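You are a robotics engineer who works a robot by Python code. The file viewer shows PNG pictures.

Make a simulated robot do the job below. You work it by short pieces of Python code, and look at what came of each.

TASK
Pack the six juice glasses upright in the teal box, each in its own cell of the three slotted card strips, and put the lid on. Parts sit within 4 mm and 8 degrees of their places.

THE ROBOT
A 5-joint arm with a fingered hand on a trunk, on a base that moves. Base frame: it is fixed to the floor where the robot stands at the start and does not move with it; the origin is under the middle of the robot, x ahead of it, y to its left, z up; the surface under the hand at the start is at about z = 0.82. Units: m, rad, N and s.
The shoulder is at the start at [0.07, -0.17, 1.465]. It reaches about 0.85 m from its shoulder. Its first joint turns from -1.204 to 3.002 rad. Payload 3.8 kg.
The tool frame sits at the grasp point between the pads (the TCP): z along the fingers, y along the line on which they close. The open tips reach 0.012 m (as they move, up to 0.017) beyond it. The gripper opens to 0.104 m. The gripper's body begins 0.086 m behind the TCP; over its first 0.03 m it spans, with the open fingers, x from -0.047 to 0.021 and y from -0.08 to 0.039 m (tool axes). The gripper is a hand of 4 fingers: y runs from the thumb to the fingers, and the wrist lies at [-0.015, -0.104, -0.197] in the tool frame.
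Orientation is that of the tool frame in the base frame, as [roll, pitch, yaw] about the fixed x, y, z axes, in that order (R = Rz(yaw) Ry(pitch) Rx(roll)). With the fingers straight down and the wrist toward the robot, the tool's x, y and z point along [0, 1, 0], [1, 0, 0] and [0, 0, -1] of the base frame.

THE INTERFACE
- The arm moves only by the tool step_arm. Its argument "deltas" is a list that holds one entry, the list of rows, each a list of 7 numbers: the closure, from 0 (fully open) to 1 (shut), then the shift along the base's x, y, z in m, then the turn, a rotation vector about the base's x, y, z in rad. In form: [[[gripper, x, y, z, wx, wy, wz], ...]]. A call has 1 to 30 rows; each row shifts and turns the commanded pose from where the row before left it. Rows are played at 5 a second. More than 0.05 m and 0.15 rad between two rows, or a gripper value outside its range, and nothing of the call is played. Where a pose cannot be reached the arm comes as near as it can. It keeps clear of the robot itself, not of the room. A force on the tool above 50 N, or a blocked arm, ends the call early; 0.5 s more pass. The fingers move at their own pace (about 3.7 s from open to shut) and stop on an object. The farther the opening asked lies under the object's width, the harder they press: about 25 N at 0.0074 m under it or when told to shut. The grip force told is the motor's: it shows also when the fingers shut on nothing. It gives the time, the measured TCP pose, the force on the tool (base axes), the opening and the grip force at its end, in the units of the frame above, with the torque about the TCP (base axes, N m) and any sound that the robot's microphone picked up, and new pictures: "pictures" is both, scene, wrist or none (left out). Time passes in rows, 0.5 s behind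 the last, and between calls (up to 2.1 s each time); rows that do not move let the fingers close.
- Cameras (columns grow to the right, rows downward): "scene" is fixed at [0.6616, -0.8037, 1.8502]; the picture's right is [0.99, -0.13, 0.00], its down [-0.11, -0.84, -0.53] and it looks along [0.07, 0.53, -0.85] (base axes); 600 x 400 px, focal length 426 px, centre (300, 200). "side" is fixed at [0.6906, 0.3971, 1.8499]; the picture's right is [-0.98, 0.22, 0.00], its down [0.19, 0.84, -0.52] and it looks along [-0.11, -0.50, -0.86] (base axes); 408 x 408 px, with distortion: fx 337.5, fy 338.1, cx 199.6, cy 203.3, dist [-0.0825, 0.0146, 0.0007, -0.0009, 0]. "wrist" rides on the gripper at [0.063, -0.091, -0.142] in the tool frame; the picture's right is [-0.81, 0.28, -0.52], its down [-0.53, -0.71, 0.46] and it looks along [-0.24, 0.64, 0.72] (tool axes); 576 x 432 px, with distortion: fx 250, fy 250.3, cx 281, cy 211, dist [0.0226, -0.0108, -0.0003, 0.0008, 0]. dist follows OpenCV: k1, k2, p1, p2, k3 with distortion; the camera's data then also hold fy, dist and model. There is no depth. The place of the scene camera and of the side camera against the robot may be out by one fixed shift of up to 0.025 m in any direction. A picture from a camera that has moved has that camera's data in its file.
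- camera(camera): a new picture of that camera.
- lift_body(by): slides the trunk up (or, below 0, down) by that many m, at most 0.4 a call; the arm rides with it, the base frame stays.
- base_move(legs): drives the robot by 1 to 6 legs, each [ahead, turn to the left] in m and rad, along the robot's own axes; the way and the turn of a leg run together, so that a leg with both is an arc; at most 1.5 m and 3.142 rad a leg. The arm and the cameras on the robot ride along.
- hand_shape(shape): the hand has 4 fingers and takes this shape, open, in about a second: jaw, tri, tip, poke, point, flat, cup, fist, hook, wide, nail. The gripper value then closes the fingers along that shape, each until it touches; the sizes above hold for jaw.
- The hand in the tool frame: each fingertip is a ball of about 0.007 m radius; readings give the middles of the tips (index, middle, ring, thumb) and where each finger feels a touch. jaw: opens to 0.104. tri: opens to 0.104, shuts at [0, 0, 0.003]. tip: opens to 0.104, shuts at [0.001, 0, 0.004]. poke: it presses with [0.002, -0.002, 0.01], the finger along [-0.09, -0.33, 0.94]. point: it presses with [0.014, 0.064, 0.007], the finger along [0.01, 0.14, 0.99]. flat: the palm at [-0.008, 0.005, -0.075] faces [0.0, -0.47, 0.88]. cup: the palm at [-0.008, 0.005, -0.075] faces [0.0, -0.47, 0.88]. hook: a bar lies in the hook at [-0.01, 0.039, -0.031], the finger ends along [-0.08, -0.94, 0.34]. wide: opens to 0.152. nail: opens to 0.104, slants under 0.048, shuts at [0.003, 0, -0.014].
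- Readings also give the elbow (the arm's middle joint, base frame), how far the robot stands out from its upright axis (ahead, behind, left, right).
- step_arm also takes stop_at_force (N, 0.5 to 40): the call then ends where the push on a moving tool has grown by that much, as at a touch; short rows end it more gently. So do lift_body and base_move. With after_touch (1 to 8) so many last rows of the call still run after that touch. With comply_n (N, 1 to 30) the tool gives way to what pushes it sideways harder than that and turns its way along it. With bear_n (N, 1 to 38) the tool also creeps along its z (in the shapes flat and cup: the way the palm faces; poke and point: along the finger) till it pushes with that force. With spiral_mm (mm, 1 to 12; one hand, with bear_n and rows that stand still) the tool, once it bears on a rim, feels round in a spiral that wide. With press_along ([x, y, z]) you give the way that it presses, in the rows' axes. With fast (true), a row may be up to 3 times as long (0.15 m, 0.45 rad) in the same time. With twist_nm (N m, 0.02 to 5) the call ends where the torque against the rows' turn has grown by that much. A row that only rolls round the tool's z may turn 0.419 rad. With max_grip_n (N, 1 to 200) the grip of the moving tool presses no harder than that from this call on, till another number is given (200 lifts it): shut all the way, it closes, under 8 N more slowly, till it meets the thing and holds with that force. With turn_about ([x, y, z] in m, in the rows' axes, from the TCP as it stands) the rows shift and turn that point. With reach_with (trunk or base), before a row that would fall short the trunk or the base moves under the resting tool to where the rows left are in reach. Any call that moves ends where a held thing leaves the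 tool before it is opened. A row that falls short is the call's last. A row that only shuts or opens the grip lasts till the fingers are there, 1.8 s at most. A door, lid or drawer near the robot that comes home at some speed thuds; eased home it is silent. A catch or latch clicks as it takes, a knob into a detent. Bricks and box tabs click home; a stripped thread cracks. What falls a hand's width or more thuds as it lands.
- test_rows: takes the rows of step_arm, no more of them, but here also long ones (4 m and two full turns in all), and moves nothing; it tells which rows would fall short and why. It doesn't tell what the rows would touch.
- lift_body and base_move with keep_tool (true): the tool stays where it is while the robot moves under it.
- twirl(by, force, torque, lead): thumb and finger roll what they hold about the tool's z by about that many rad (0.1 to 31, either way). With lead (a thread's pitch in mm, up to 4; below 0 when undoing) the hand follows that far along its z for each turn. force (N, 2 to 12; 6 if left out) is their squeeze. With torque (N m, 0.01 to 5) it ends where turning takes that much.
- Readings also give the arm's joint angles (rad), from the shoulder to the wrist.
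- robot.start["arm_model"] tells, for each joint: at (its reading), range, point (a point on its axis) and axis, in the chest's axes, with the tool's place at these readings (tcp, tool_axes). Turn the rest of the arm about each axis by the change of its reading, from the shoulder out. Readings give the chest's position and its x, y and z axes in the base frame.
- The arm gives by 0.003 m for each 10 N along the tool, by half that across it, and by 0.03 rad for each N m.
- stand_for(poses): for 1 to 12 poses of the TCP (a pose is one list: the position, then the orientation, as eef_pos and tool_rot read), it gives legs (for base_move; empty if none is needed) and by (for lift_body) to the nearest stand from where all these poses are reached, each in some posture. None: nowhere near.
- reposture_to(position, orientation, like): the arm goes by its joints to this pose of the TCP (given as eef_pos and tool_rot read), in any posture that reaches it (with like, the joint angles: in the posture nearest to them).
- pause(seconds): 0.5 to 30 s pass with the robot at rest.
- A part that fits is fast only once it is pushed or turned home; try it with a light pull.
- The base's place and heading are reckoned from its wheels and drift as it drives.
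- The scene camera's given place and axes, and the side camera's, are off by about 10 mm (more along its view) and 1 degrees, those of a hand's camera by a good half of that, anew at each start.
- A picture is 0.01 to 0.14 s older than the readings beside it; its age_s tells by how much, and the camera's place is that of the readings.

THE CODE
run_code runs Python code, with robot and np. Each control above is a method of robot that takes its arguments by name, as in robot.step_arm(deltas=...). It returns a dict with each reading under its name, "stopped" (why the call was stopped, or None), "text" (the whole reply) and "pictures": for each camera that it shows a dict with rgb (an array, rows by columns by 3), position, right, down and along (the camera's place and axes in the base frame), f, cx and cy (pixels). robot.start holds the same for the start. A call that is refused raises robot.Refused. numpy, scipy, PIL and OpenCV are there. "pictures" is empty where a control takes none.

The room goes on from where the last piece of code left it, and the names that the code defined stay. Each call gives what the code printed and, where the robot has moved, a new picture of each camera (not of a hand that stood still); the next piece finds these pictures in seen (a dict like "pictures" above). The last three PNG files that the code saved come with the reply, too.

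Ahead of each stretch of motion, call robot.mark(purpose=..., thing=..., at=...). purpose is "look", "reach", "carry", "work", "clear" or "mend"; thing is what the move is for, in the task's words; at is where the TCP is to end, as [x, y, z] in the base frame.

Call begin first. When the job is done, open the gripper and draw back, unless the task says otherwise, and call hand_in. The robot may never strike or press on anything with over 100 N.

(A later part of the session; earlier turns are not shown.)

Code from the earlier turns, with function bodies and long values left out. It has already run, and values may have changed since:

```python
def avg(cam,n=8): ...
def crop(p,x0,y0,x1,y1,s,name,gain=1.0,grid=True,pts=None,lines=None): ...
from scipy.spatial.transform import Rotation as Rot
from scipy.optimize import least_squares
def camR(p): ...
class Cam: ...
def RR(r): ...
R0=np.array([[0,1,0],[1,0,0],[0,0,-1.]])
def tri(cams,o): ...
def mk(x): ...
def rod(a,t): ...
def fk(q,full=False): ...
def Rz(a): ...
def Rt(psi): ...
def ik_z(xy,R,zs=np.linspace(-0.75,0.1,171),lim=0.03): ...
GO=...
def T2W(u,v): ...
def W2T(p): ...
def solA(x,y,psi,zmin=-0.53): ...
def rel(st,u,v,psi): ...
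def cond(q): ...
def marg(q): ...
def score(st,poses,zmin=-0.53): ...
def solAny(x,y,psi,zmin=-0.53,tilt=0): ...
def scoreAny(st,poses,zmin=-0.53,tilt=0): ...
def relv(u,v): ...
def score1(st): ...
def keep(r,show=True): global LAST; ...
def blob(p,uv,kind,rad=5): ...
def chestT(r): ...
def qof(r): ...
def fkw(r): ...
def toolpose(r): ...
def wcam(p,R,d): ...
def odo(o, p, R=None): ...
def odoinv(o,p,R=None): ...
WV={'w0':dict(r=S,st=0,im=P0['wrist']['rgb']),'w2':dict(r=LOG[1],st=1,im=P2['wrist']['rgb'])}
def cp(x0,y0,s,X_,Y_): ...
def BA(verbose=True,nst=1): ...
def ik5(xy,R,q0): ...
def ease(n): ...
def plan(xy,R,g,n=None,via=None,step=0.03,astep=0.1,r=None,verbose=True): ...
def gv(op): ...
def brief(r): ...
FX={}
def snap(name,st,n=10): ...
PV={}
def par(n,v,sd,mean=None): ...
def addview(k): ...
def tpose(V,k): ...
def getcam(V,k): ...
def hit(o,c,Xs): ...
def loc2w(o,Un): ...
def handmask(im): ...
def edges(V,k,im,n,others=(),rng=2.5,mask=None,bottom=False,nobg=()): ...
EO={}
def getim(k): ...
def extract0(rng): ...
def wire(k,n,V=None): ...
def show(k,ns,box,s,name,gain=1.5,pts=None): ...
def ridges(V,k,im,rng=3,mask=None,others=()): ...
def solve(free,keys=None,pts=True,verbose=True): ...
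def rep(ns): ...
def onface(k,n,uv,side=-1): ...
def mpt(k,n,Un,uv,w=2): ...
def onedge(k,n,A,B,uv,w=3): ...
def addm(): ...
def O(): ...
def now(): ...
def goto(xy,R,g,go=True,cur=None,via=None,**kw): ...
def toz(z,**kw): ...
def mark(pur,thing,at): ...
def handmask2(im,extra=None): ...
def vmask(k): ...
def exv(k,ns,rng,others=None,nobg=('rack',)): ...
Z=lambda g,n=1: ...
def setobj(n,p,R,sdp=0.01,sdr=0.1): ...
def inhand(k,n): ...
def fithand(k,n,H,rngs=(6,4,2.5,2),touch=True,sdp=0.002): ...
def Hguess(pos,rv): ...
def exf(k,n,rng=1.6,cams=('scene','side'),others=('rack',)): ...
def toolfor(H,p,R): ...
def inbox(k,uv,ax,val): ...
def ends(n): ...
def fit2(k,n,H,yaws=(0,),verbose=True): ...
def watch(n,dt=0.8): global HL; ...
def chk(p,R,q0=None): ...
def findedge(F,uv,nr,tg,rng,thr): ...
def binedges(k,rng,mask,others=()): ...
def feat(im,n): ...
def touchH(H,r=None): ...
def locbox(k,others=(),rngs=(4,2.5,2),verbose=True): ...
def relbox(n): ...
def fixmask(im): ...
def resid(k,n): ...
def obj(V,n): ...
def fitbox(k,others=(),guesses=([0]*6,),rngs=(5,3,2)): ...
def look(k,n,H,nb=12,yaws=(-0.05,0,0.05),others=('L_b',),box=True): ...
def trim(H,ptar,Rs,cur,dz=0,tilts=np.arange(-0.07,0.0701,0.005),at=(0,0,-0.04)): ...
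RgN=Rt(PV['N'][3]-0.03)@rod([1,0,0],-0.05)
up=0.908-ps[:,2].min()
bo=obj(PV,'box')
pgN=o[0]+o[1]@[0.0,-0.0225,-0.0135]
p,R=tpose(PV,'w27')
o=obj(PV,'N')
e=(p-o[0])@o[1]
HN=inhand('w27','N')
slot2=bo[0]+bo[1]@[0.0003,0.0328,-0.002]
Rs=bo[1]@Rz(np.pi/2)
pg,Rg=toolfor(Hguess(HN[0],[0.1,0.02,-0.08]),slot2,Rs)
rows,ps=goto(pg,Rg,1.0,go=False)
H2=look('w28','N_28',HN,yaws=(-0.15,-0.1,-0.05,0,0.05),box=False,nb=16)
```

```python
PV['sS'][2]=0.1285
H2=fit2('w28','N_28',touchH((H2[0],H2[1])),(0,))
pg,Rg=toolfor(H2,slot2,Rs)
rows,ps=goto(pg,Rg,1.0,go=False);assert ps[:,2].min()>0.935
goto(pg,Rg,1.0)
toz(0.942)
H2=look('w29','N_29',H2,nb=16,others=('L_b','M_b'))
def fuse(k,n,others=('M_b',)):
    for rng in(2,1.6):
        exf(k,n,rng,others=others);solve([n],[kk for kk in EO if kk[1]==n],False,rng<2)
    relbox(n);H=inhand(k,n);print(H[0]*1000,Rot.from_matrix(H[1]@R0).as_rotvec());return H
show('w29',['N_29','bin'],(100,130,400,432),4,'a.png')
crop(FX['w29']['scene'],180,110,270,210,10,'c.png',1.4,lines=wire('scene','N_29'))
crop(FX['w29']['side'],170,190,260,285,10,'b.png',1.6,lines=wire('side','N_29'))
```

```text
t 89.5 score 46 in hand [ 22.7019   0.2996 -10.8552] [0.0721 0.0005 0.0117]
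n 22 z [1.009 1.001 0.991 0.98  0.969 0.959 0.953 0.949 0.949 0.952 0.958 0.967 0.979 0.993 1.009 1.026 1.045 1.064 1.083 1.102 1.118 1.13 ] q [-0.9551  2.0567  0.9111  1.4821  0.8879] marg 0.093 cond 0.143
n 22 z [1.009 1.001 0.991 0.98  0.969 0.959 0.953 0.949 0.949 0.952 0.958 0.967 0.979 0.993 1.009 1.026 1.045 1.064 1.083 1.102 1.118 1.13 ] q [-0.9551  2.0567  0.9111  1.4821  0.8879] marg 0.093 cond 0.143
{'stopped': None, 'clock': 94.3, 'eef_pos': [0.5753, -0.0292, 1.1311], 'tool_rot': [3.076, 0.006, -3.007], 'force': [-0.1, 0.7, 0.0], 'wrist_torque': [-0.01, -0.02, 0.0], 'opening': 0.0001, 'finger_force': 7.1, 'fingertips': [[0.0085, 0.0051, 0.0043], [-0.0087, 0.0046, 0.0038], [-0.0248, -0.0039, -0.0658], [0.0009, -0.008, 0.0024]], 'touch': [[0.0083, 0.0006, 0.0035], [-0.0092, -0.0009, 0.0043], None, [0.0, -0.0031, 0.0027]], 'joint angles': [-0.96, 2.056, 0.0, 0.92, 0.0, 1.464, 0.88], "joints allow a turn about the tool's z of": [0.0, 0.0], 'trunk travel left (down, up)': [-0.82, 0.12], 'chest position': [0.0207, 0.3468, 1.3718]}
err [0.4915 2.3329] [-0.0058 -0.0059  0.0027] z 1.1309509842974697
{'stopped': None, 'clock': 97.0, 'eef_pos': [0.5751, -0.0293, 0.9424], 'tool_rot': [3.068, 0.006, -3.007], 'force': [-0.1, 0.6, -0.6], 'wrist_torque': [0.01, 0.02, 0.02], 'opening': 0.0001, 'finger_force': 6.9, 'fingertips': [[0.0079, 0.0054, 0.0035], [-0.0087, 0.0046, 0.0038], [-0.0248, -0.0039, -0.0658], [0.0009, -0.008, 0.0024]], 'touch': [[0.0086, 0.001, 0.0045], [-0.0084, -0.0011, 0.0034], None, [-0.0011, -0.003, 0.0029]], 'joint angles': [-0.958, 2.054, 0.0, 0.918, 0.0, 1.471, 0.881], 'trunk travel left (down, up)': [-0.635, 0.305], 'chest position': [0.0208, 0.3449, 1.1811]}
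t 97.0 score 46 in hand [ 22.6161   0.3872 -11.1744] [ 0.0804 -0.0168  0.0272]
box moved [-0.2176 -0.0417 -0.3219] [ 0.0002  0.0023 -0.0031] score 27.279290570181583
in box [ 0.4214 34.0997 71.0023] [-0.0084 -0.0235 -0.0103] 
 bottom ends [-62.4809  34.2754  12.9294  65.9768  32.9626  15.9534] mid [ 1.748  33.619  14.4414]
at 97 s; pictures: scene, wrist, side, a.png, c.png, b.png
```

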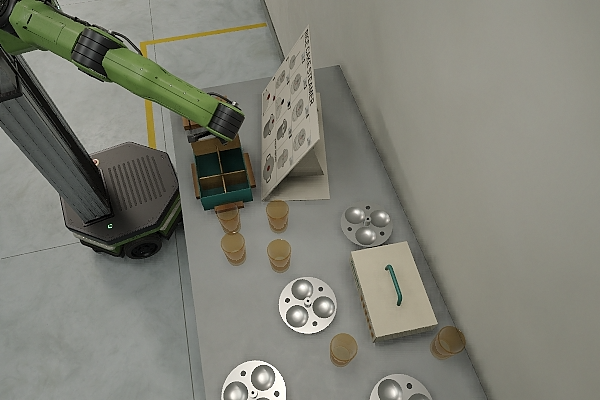

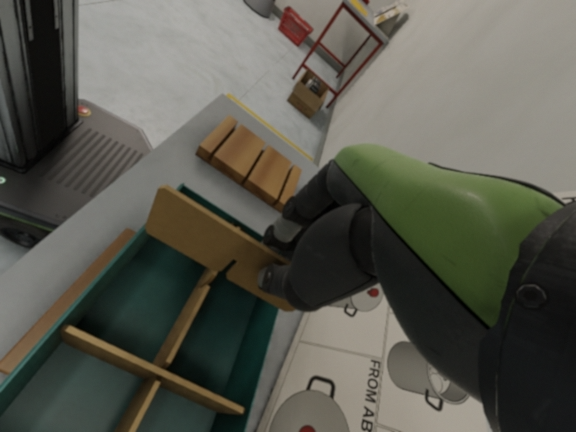

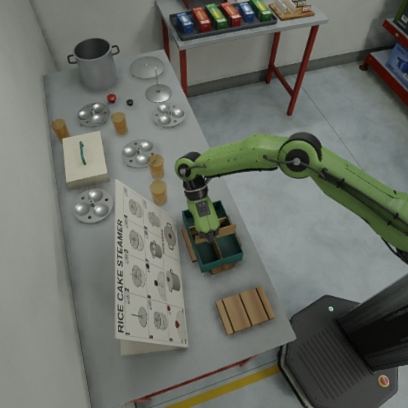

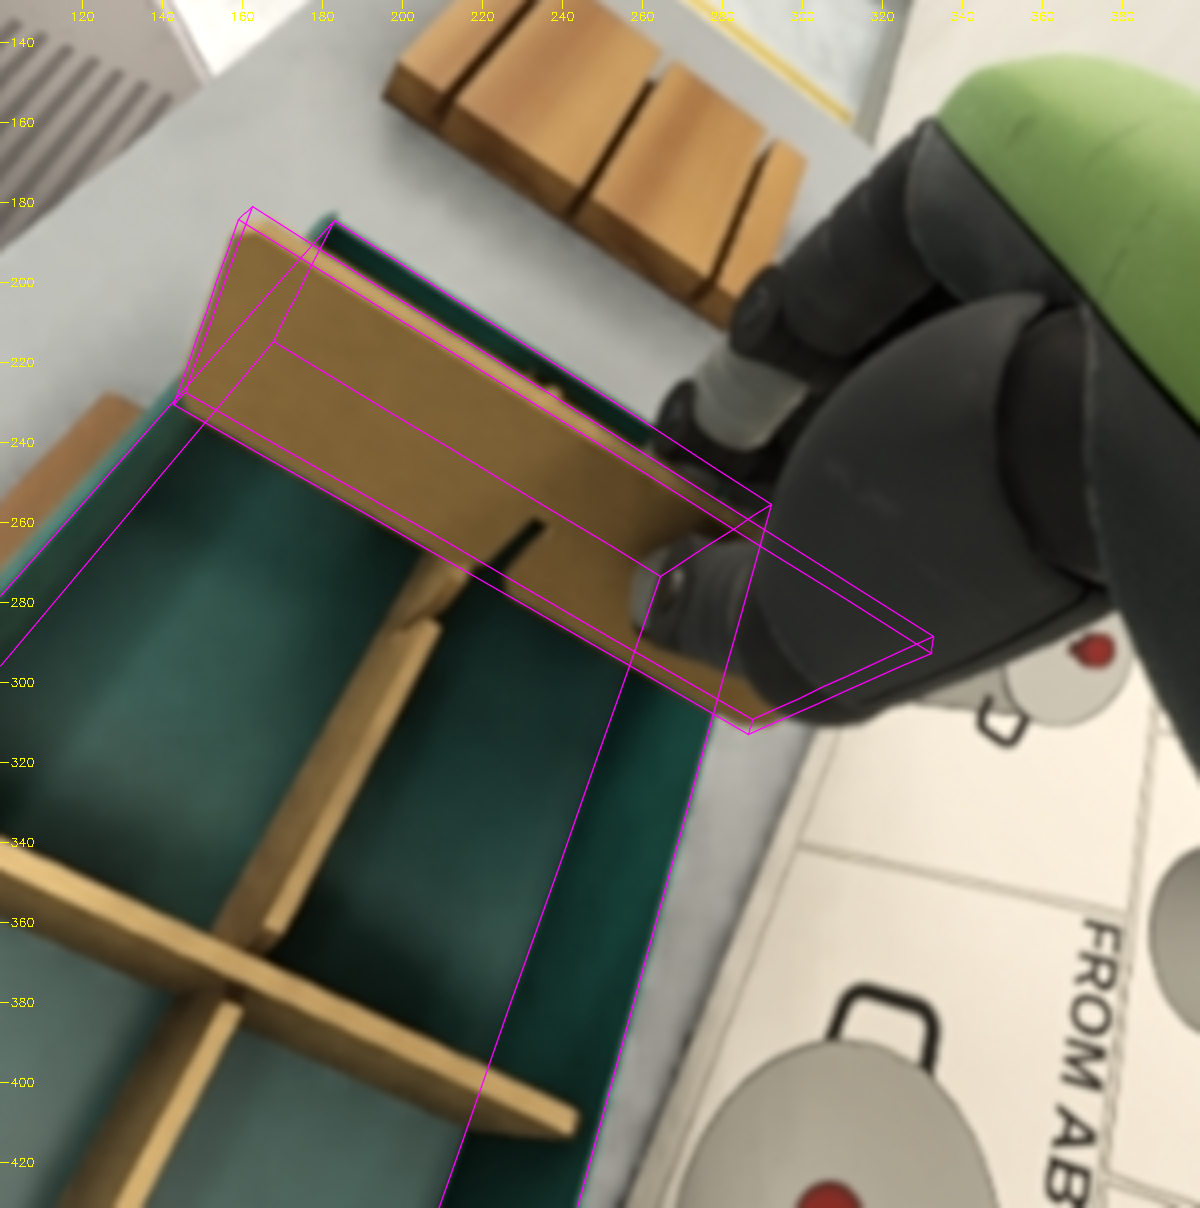

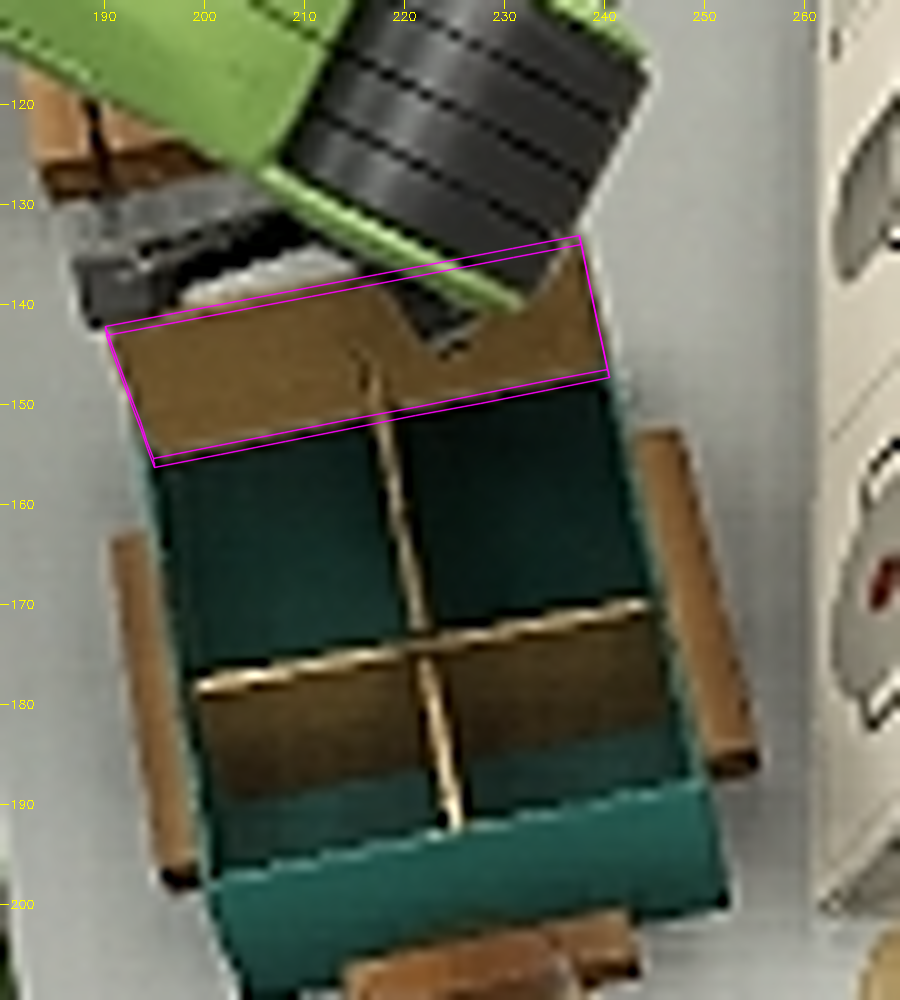

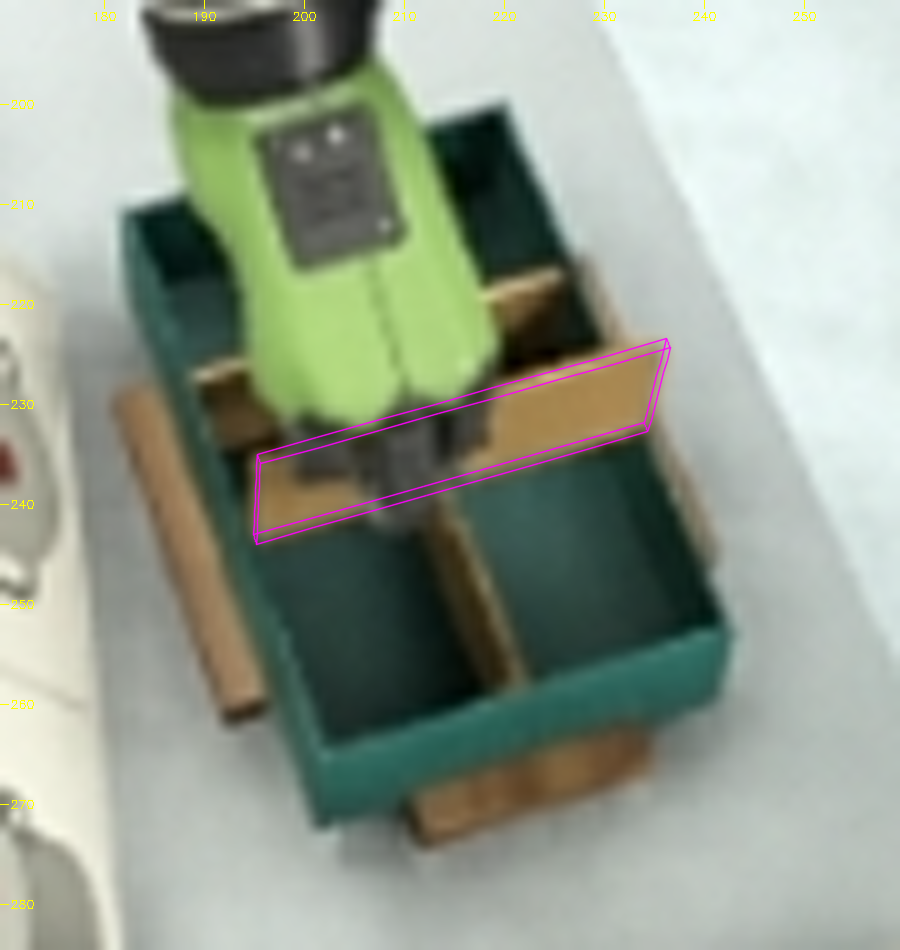

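```python
bo=obj(PV,'box');Rs=bo[1]@rod([0,1,0],-0.008)@Rz(np.pi/2)
pg,Rg=trim(H2,bo[0]+bo[1]@[0.0001,0.033,0],Rs,tpose(PV,'w29'),-0.002,tilts=np.arange(-0.015,0.0151,0.005),at=(0,0,-0.052))
goto(pg,Rg,1.0,cur=tpose(PV,'w29'),n=2)
H2=look('w30','N_30',H2,nb=16,others=('L_b','M_b'),yaws=(0,))
e=ends('N_30')
if abs(e[:,0].mean()-0.1)<0.8:
    brief(robot.lift_body(by=-float(e[:,2].mean()+11)/1000,stop_at_force=2.5))
    H2b=look('w31','N_31',H2,others=('L_b','M_b'),yaws=(0,))
    crop(WV['w31']['im'],100,130,400,432,4,'a.png',1.8)
```

```text
tilt 0.015000000000000006 dz 0.0005276891593420929
n 2 z [0.942 0.942] q [-0.9718  2.0654  0.9058  1.487   0.8825] marg 0.180 cond 0.215
{'stopped': None, 'clock': 97.5, 'eef_pos': [0.5737, -0.0296, 0.9415], 'tool_rot': [3.076, -0.006, -3.0], 'force': [-0.7, 0.1, 0.1], 'wrist_torque': [-0.01, 0.02, -0.03], 'opening': 0.0001, 'finger_force': 6.4, 'fingertips': [[0.0079, 0.0054, 0.0035], [-0.0087, 0.0046, 0.0038], [-0.0248, -0.0039, -0.0658], [0.0009, -0.008, 0.0024]], 'touch': [[0.0078, 0.0006, 0.0044], [-0.0088, -0.0008, 0.0039], None, [-0.0012, -0.0035, 0.0028]], 'joint angles': [-0.969, 2.063, 0.0, 0.911, 0.0, 1.482, 0.88], "joints allow a turn about the tool's z of": [0.0, 0.0], 'trunk travel left (down, up)': [-0.635, 0.305], 'chest position': [0.0212, 0.3449, 1.1811]}
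err [-0.0807  0.2737] [ 0.0006 -0.0036 -0.0015] z 0.9412040078366322
t 97.5 score 46 in hand [ 22.6829   0.5306 -10.9356] [ 0.0814 -0.0173  0.0281]
box moved [-0.4377 -0.0525 -0.0986] [-0.0002  0.0034 -0.0025] score 26.844305440419024
in box [-0.3645 34.2326 70.22  ] [-0.0153 -0.0133 -0.003 ] 
 bottom ends [-63.8583  33.5533  12.7983  64.6297  33.1825  14.5081] mid [ 0.3857 33.3679 13.6532]
{'stopped': None, 'clock': 99.5, 'eef_pos': [0.5738, -0.0294, 0.9186], 'tool_rot': [3.076, -0.005, -2.998], 'force': [-0.2, -0.1, 0.8], 'wrist_torque': [-0.04, -0.02, 0.03], 'opening': 0.0001, 'finger_force': 6.6, 'fingertips': [[0.0079, 0.0054, 0.0035], [-0.0087, 0.0046, 0.0038], [-0.0248, -0.0039, -0.0658], [-0.001, -0.0081, 0.0022]], 'touch': [[0.0079, -0.0005, 0.0043], [-0.0095, 0.0002, 0.0047], None, [-0.0013, -0.003, 0.0024]], 'joint angles': [-0.97, 2.063, 0.0, 0.916, 0.0, 1.475, 0.878], 'trunk travel left (down, up)': [-0.61, 0.33], 'chest position': [0.0205, 0.3441, 1.1602]}
t 99.5 score 46 in hand [ 22.2023  -0.3412 -11.5956] [ 0.0805 -0.002  -0.0056]
box moved [-0.5357  0.6043  0.9562] [-0.0109  0.0018 -0.0004] score 27.42606760241745
in box [ 0.2276 32.2314 47.3872] [-0.0045  0.0011  0.0302] 
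 bottom ends [-64.0511  30.0383  -9.1161  64.3902  33.9181  -9.2651] mid [ 0.1696 31.9782 -9.1906]
at 100 s; pictures: scene, wrist, side, a.png
```

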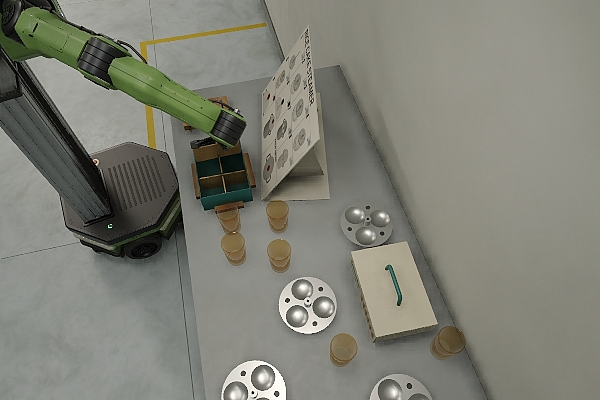

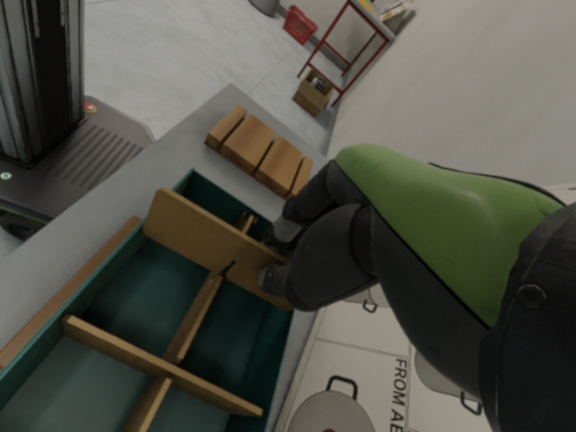

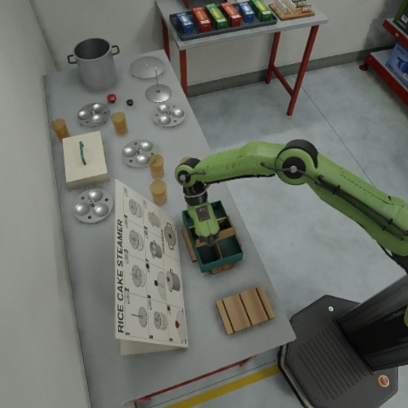

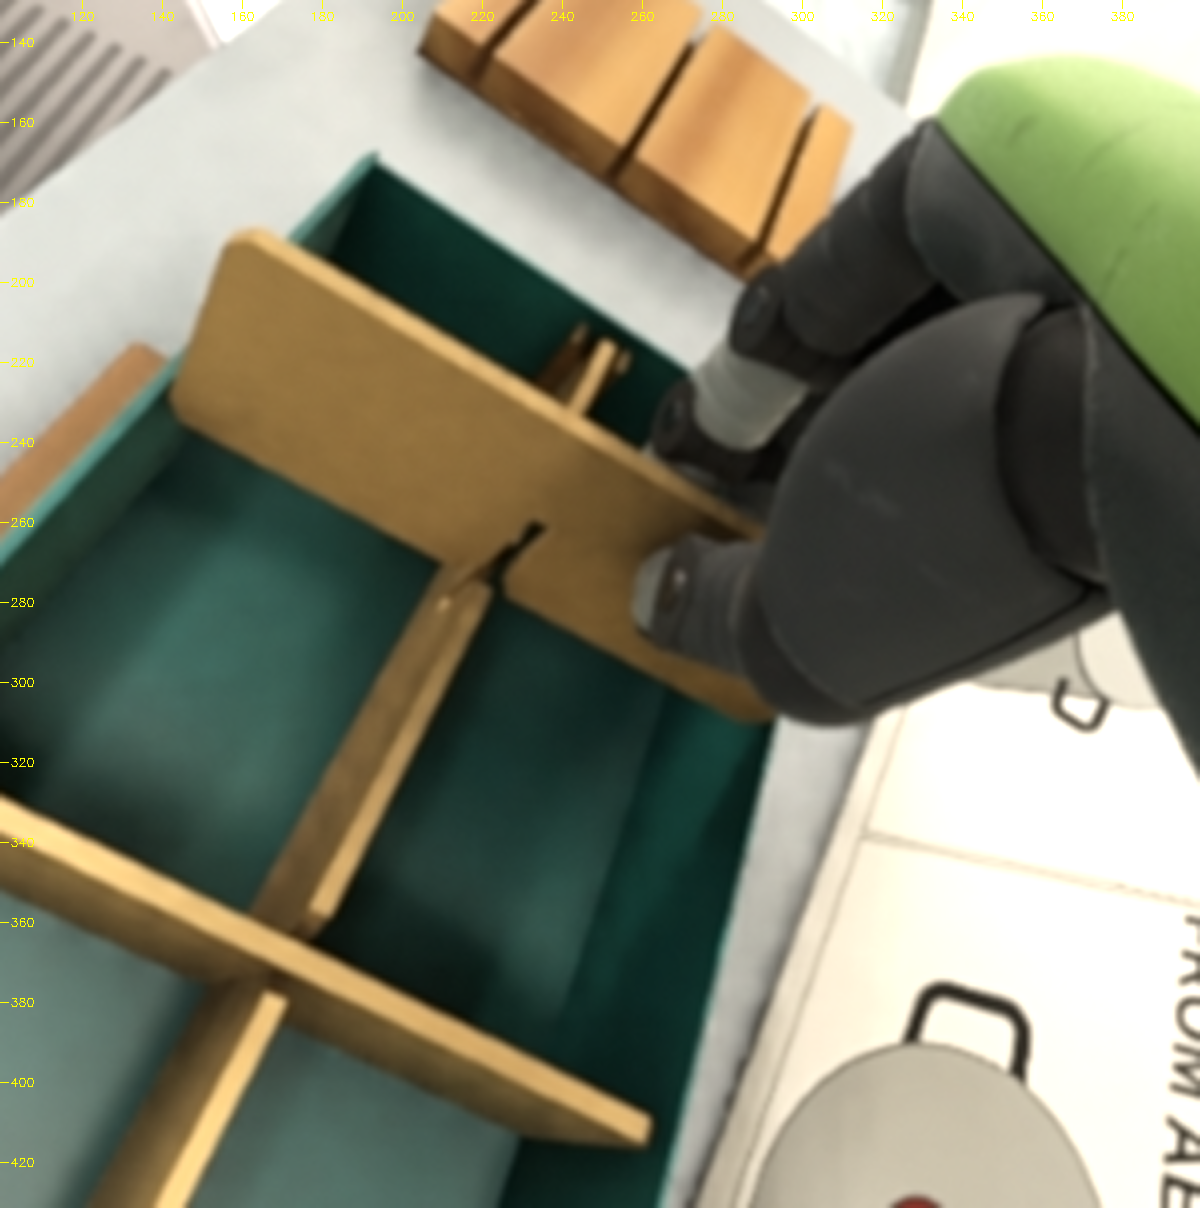

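```python
brief(robot.lift_body(by=-0.0505,stop_at_force=2.5))
H2c=look('w32','N_32',H2b,others=('L_b','M_b'),yaws=(-0.04,0,0.04))
show('w32',['N_32'],(60,110,400,432),4,'a.png',1.8)
crop(FX['w32']['scene'],180,120,270,220,10,'c.png',1.4)
```

```text
{'stopped': None, 'clock': 103.3, 'eef_pos': [0.5743, -0.0295, 0.8671], 'tool_rot': [3.074, -0.007, -2.997], 'force': [0.3, 0.0, -0.6], 'wrist_torque': [-0.01, -0.01, -0.01], 'opening': 0.0001, 'finger_force': 7.6, 'fingertips': [[0.0079, 0.0054, 0.0035], [-0.0087, 0.0046, 0.0038], [-0.0248, -0.0039, -0.0658], [-0.001, -0.0081, 0.0022]], 'touch': [[0.0081, 0.0002, 0.004], [-0.0095, 0.0001, 0.0033], None, [-0.0008, -0.0029, 0.0026]], 'joint angles': [-0.969, 2.065, 0.0, 0.909, 0.0, 1.484, 0.881], 'trunk travel left (down, up)': [-0.56, 0.38], 'chest position': [0.0205, 0.346, 1.1065]}
t 103.3 score 39 in hand [ 22.5359  -0.6679 -12.7212] [ 0.0628 -0.0158  0.0166]
box moved [-0.8956  1.109  -0.5492] [-0.0015 -0.0017 -0.0025] score 28.28611751188383
in box [ 0.8032 32.3928 -1.7176] [ 0.0051 -0.006   0.0104] 
 bottom ends [-63.1032  32.0174 -58.6826  65.3875  33.3485 -57.9059] mid [  1.1422  32.683  -58.2942]
at 103 s; pictures: scene, wrist, side, a.png, c.png
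```

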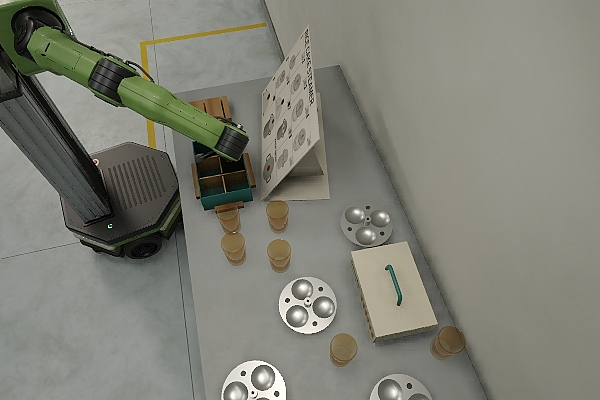

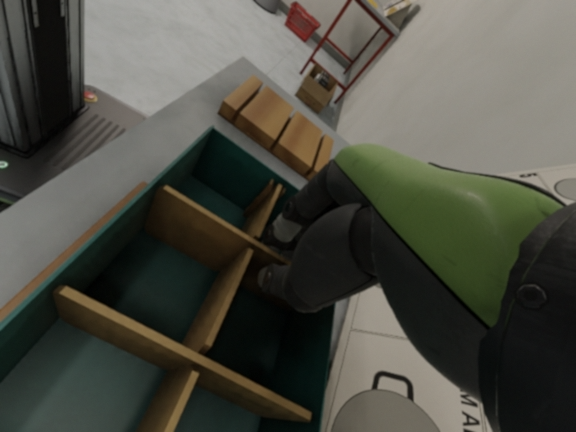

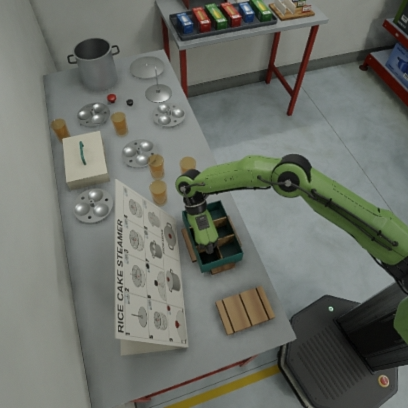

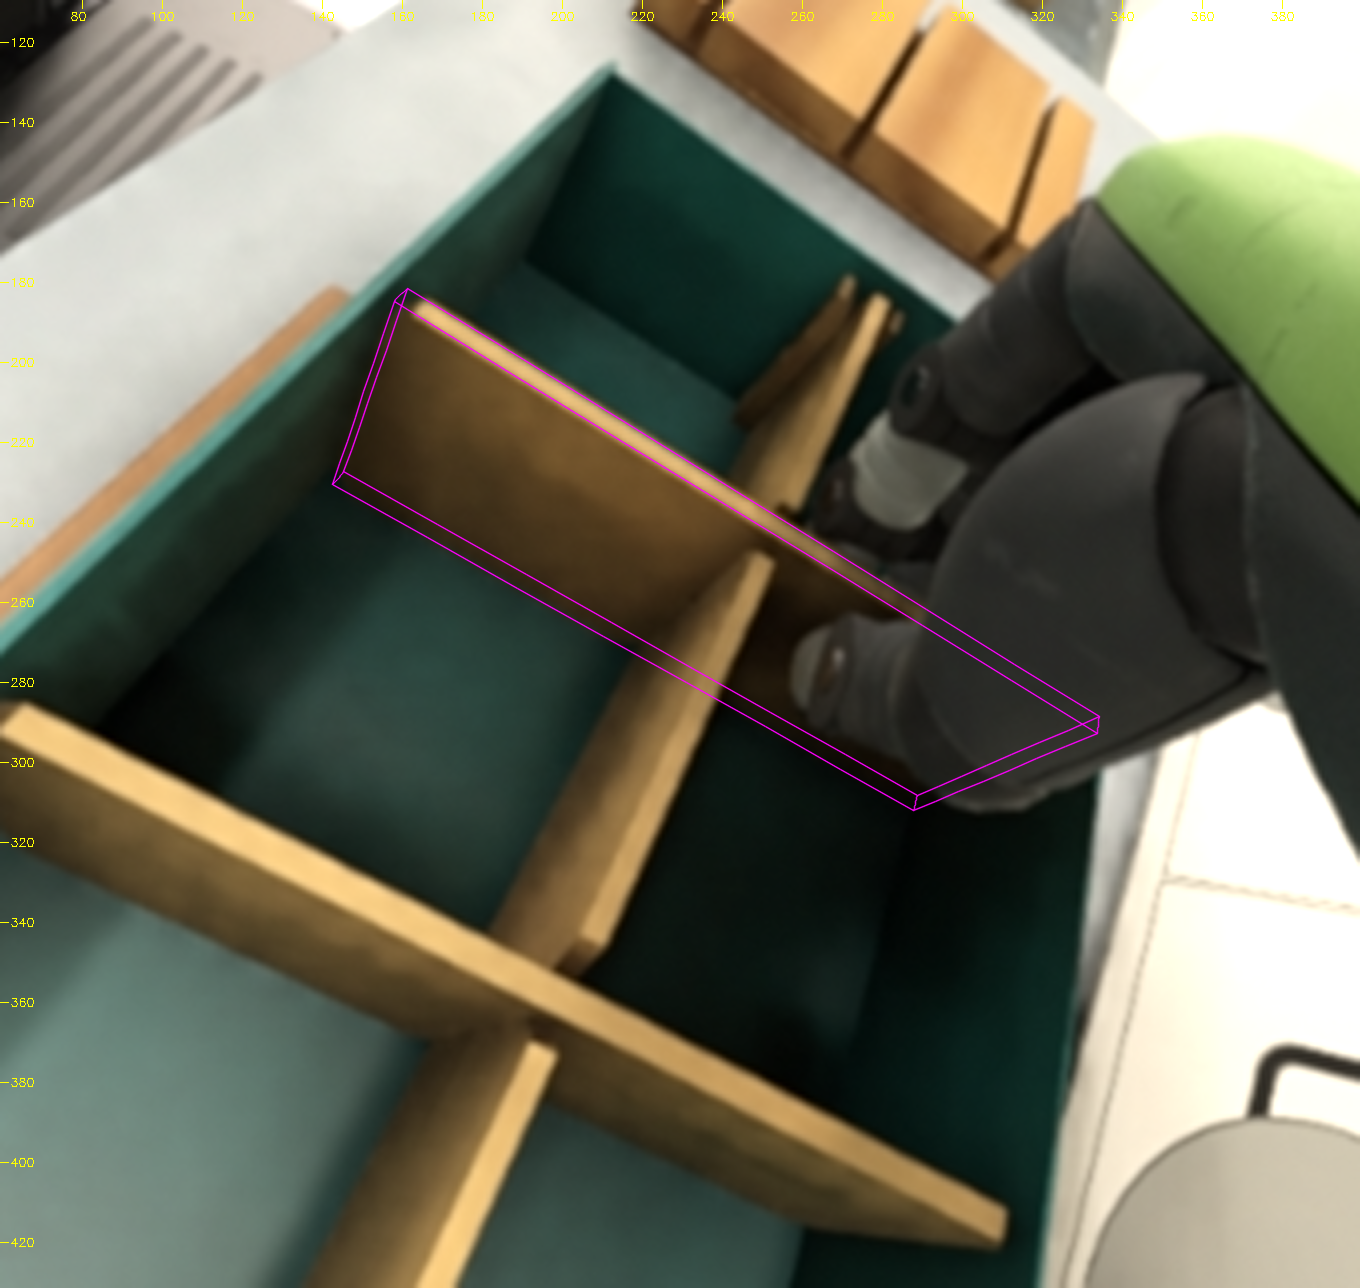

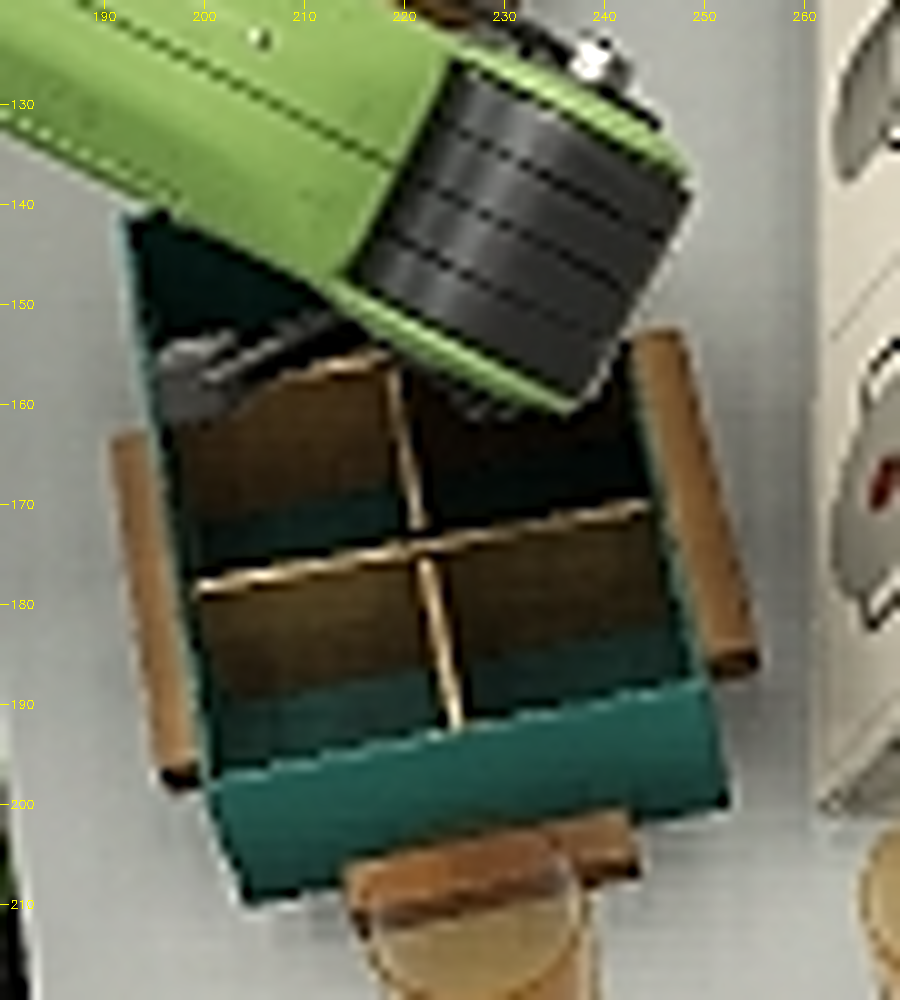

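```python
mark('clear','second short slotted card strip',np.r_[now()[0][:2],1.2])
brief(robot.step_arm(deltas=Z(gv(0.022))))
brief(robot.lift_body(by=0.33))
snap('w33',1);addview('w33')
PV['bd'][:]=0;bo=obj(PV,'box')
par('N_b',np.r_[bo[0]+bo[1]@[0.0005,0.0328,-0.002],PV['box'][3]+np.pi/2,0,0],[0.001,0.001,0.001,0.1,0.002,0.02])
for rng in(3,2):
    EO['w33','N_b']=edges(PV,'w33',getim('w33'),'N_b',['L_b'],rng,vmask('w33'),bottom=True);exf('w33','N_b',others=())
    solve(['N_b'],[kk for kk in EO if kk[1]=='N_b'],False)
relbox('N_b')
crop(FX['w33']['scene'],180,120,270,220,10,'c.png',1.4)
# glasses: silhouette of a cone frustum
from scipy.spatial import ConvexHull
ANG=np.linspace(0,2*np.pi,48,endpoint=False)
def gpts(c,ax,gs,th,t):
    ax=ax/np.linalg.norm(ax);e1=np.cross([0,1,0],ax);e1/=np.linalg.norm(e1);e2=np.cross(ax,e1)
    r=gs[0]+(gs[1]-gs[0])*t
    return c-np.outer(t*gs[2],ax)+r[:,None]*(np.outer(np.cos(th),e1)+np.outer(np.sin(th),e2))
def gsil(cam,c,ax,gs):
    th=np.linspace(0,2*np.pi,180,endpoint=False);TH_=np.r_[th,th];T_=np.r_[0*th,0*th+1];uv=cam.proj(gpts(c,ax,gs,TH_,T_));h=ConvexHull(uv).vertices
    out=[];acc=0
    for a,b in zip(h,np.roll(h,-1)):
        d=uv[b]-uv[a];L=np.linalg.norm(d);nr=np.array([d[1],-d[0]])/L
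        if T_[a]!=T_[b]:
            for s in np.arange(2,L-1,3)/L: out.append((TH_[a],T_[a]+(T_[b]-T_[a])*s,*nr))
        else:
            acc+=L
            if acc>2.5: acc=0;out.append((TH_[a],T_[a],*nr))
    return np.array(out)
def gedges(k,c,ax,gs,rng,mask=None,thr=2.0):
    cam=getcam(PV,k);im=getim(k);F=im[...,0]-im[...,2];s=gsil(cam,c,ax,gs);uv=cam.proj(gpts(c,ax,gs,s[:,0],s[:,1]));out=[]
    for q,a in zip(uv,s):
        if not(6<q[0]<im.shape[1]-7 and 6<q[1]<im.shape[0]-7) or(mask is not None and mask[int(q[1]),int(q[0])]): continue
        t=findedge(F,q,a[2:],0.4*a[[3,2]]*[1,-1],rng,thr)
        if t is not None: out.append(np.r_[a[:2],q+t*a[2:],a[2:]])
    return np.array(out).reshape(-1,6)
def gres(k,E,c,ax,gs): return ((getcam(PV,k).proj(gpts(c,ax,gs,E[:,0],E[:,1]))-E[:,2:4])*E[:,4:6]).sum(1)
def gwire(k,c,ax,gs):
    th=np.linspace(0,2*np.pi,49);cam=getcam(PV,k);return [cam.proj(gpts(c,ax,gs,th,0*th+t)) for t in(0,1)]
ZT=0.8215;UP=np.array([0,0,1.])
CC={k:getcam(PV,k) for k in('scene','side','w0')}
GX={g:tri(CC,o) for g,o in GO.items()};print(GX)
x=np.r_[np.array([GX[g][:2] for g in GX]).ravel(),0.029,0.025,0.088,0,0,0,ZT]
GV={g:['scene','side']+(['w0'] if g<'g5' else []) for g in GX};GV['g1']+=['w8']
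for rng in(2.5,2,1.5):
    EE={(g,k):gedges(k,np.r_[x[2*i:2*i+2],x[18]+x[14]],UP,x[12:15],rng,vmask(k) if k[0]=='w' else None) for i,g in enumerate(GX) for k in GV[g]}
    f=lambda x:np.concatenate([gres(k,EE[g,k],np.r_[x[2*i:2*i+2],x[18]+x[14]],UP,x[12:15])+x[15+(0 if k=='scene' else 1 if k=='side' else 2)] for i,g in enumerate(GX) for k in GV[g]]+[x[15:18]*1.0,[(x[18]-ZT)/0.002]])
    s=least_squares(f,x,loss='cauchy',f_scale=0.4,x_scale=0.01);x=s.x
print(x[12:],np.median(np.abs(s.fun)));GS=x[12:15].copy()
GP={g:np.r_[x[2*i:2*i+2],x[18]+x[14]] for i,g in enumerate(GX)};print(GP)
crop(getim('w0'),140,175,300,315,7,'a.png',1.4,lines=sum([gwire('w0',GP[g],UP,GS) for g in list(GP)[:4]],[]))
crop(getim('scene'),205,190,480,380,5,'b.png',1.3,lines=sum([gwire('scene',GP[g],UP,GS) for g in GP],[]))
```

```text
{'stopped': None, 'clock': 104.7, 'eef_pos': [0.5739, -0.0297, 0.8668], 'tool_rot': [3.074, -0.007, -2.997], 'force': [-0.1, -0.9, -0.1], 'mean force': [-0.04, -0.06, -0.05], 'wrist_torque': [-0.01, 0.02, -0.05], 'opening': 0.0214, 'finger_force': 0.0, 'fingertips': [[0.0092, 0.0179, 0.0042], [-0.0085, 0.0186, 0.0041], [-0.0258, -0.007, -0.0558], [-0.0016, -0.0184, 0.0027]], 'joint angles': [-0.969, 2.063, 0.0, 0.909, 0.0, 1.482, 0.88], "joints allow a turn about the tool's z of": [0.0, 0.0], 'trunk travel left (down, up)': [-0.56, 0.38], 'chest position': [0.0203, 0.3461, 1.1067]}
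{'stopped': None, 'clock': 109.0, 'eef_pos': [0.5745, -0.0307, 1.1956], 'tool_rot': [3.079, -0.014, -2.997], 'force': [-0.2, 0.2, 0.0], 'wrist_torque': [0.01, 0.0, -0.03], 'opening': 0.0215, 'finger_force': 0.1, 'fingertips': [[0.0092, 0.0179, 0.0042], [-0.0085, 0.0186, 0.0041], [-0.0247, -0.0069, -0.0553], [-0.0016, -0.0184, 0.0027]], 'joint angles': [-0.976, 2.066, 0.0, 0.909, 0.0, 1.482, 0.88], 'trunk travel left (down, up)': [-0.89, 0.05], 'chest position': [0.0203, 0.3452, 1.4377]}
w33/N_b n48 -0.04/0.12; scene:w33/N_b n31 0.04/0.22; side:w33/N_b n19 -0.56/0.60; cost 18.1725428252874
w33/N_b n48 -0.06/0.12; scene:w33/N_b n31 0.09/0.21; side:w33/N_b n18 -0.55/0.58; cost 16.566566974671357
in box [-0.0257 34.284  -1.5645] [-0.0044  0.      0.0202] 
 bottom ends [-64.2605  32.739  -58.1391  64.2133  35.3318 -58.1457] mid [ -0.0236  34.0354 -58.1424]
{'g1': array([ 0.579 , -0.2489,  0.9072]), 'g2': array([ 0.7044, -0.2605,  0.909 ]), 'g3': array([ 0.5869, -0.3388,  0.9087]), 'g4': array([ 0.6958, -0.3733,  0.9092]), 'g5': array([ 0.8078, -0.6171,  0.9077]), 'g6': array([ 1.0393, -0.6339,  0.907 ])}
[ 0.0298  0.0241  0.0837 -0.2254 -0.5937 -0.4351  0.8243] 0.1608987724444221
{'g1': array([ 0.5788, -0.2477,  0.908 ]), 'g2': array([ 0.7047, -0.2599,  0.908 ]), 'g3': array([ 0.5872, -0.3382,  0.908 ]), 'g4': array([ 0.6967, -0.3731,  0.908 ]), 'g5': array([ 0.8081, -0.6169,  0.908 ]), 'g6': array([ 1.0399, -0.6328,  0.908 ])}
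at 109 s; pictures: scene, wrist, side, c.png, a.png, b.png
```

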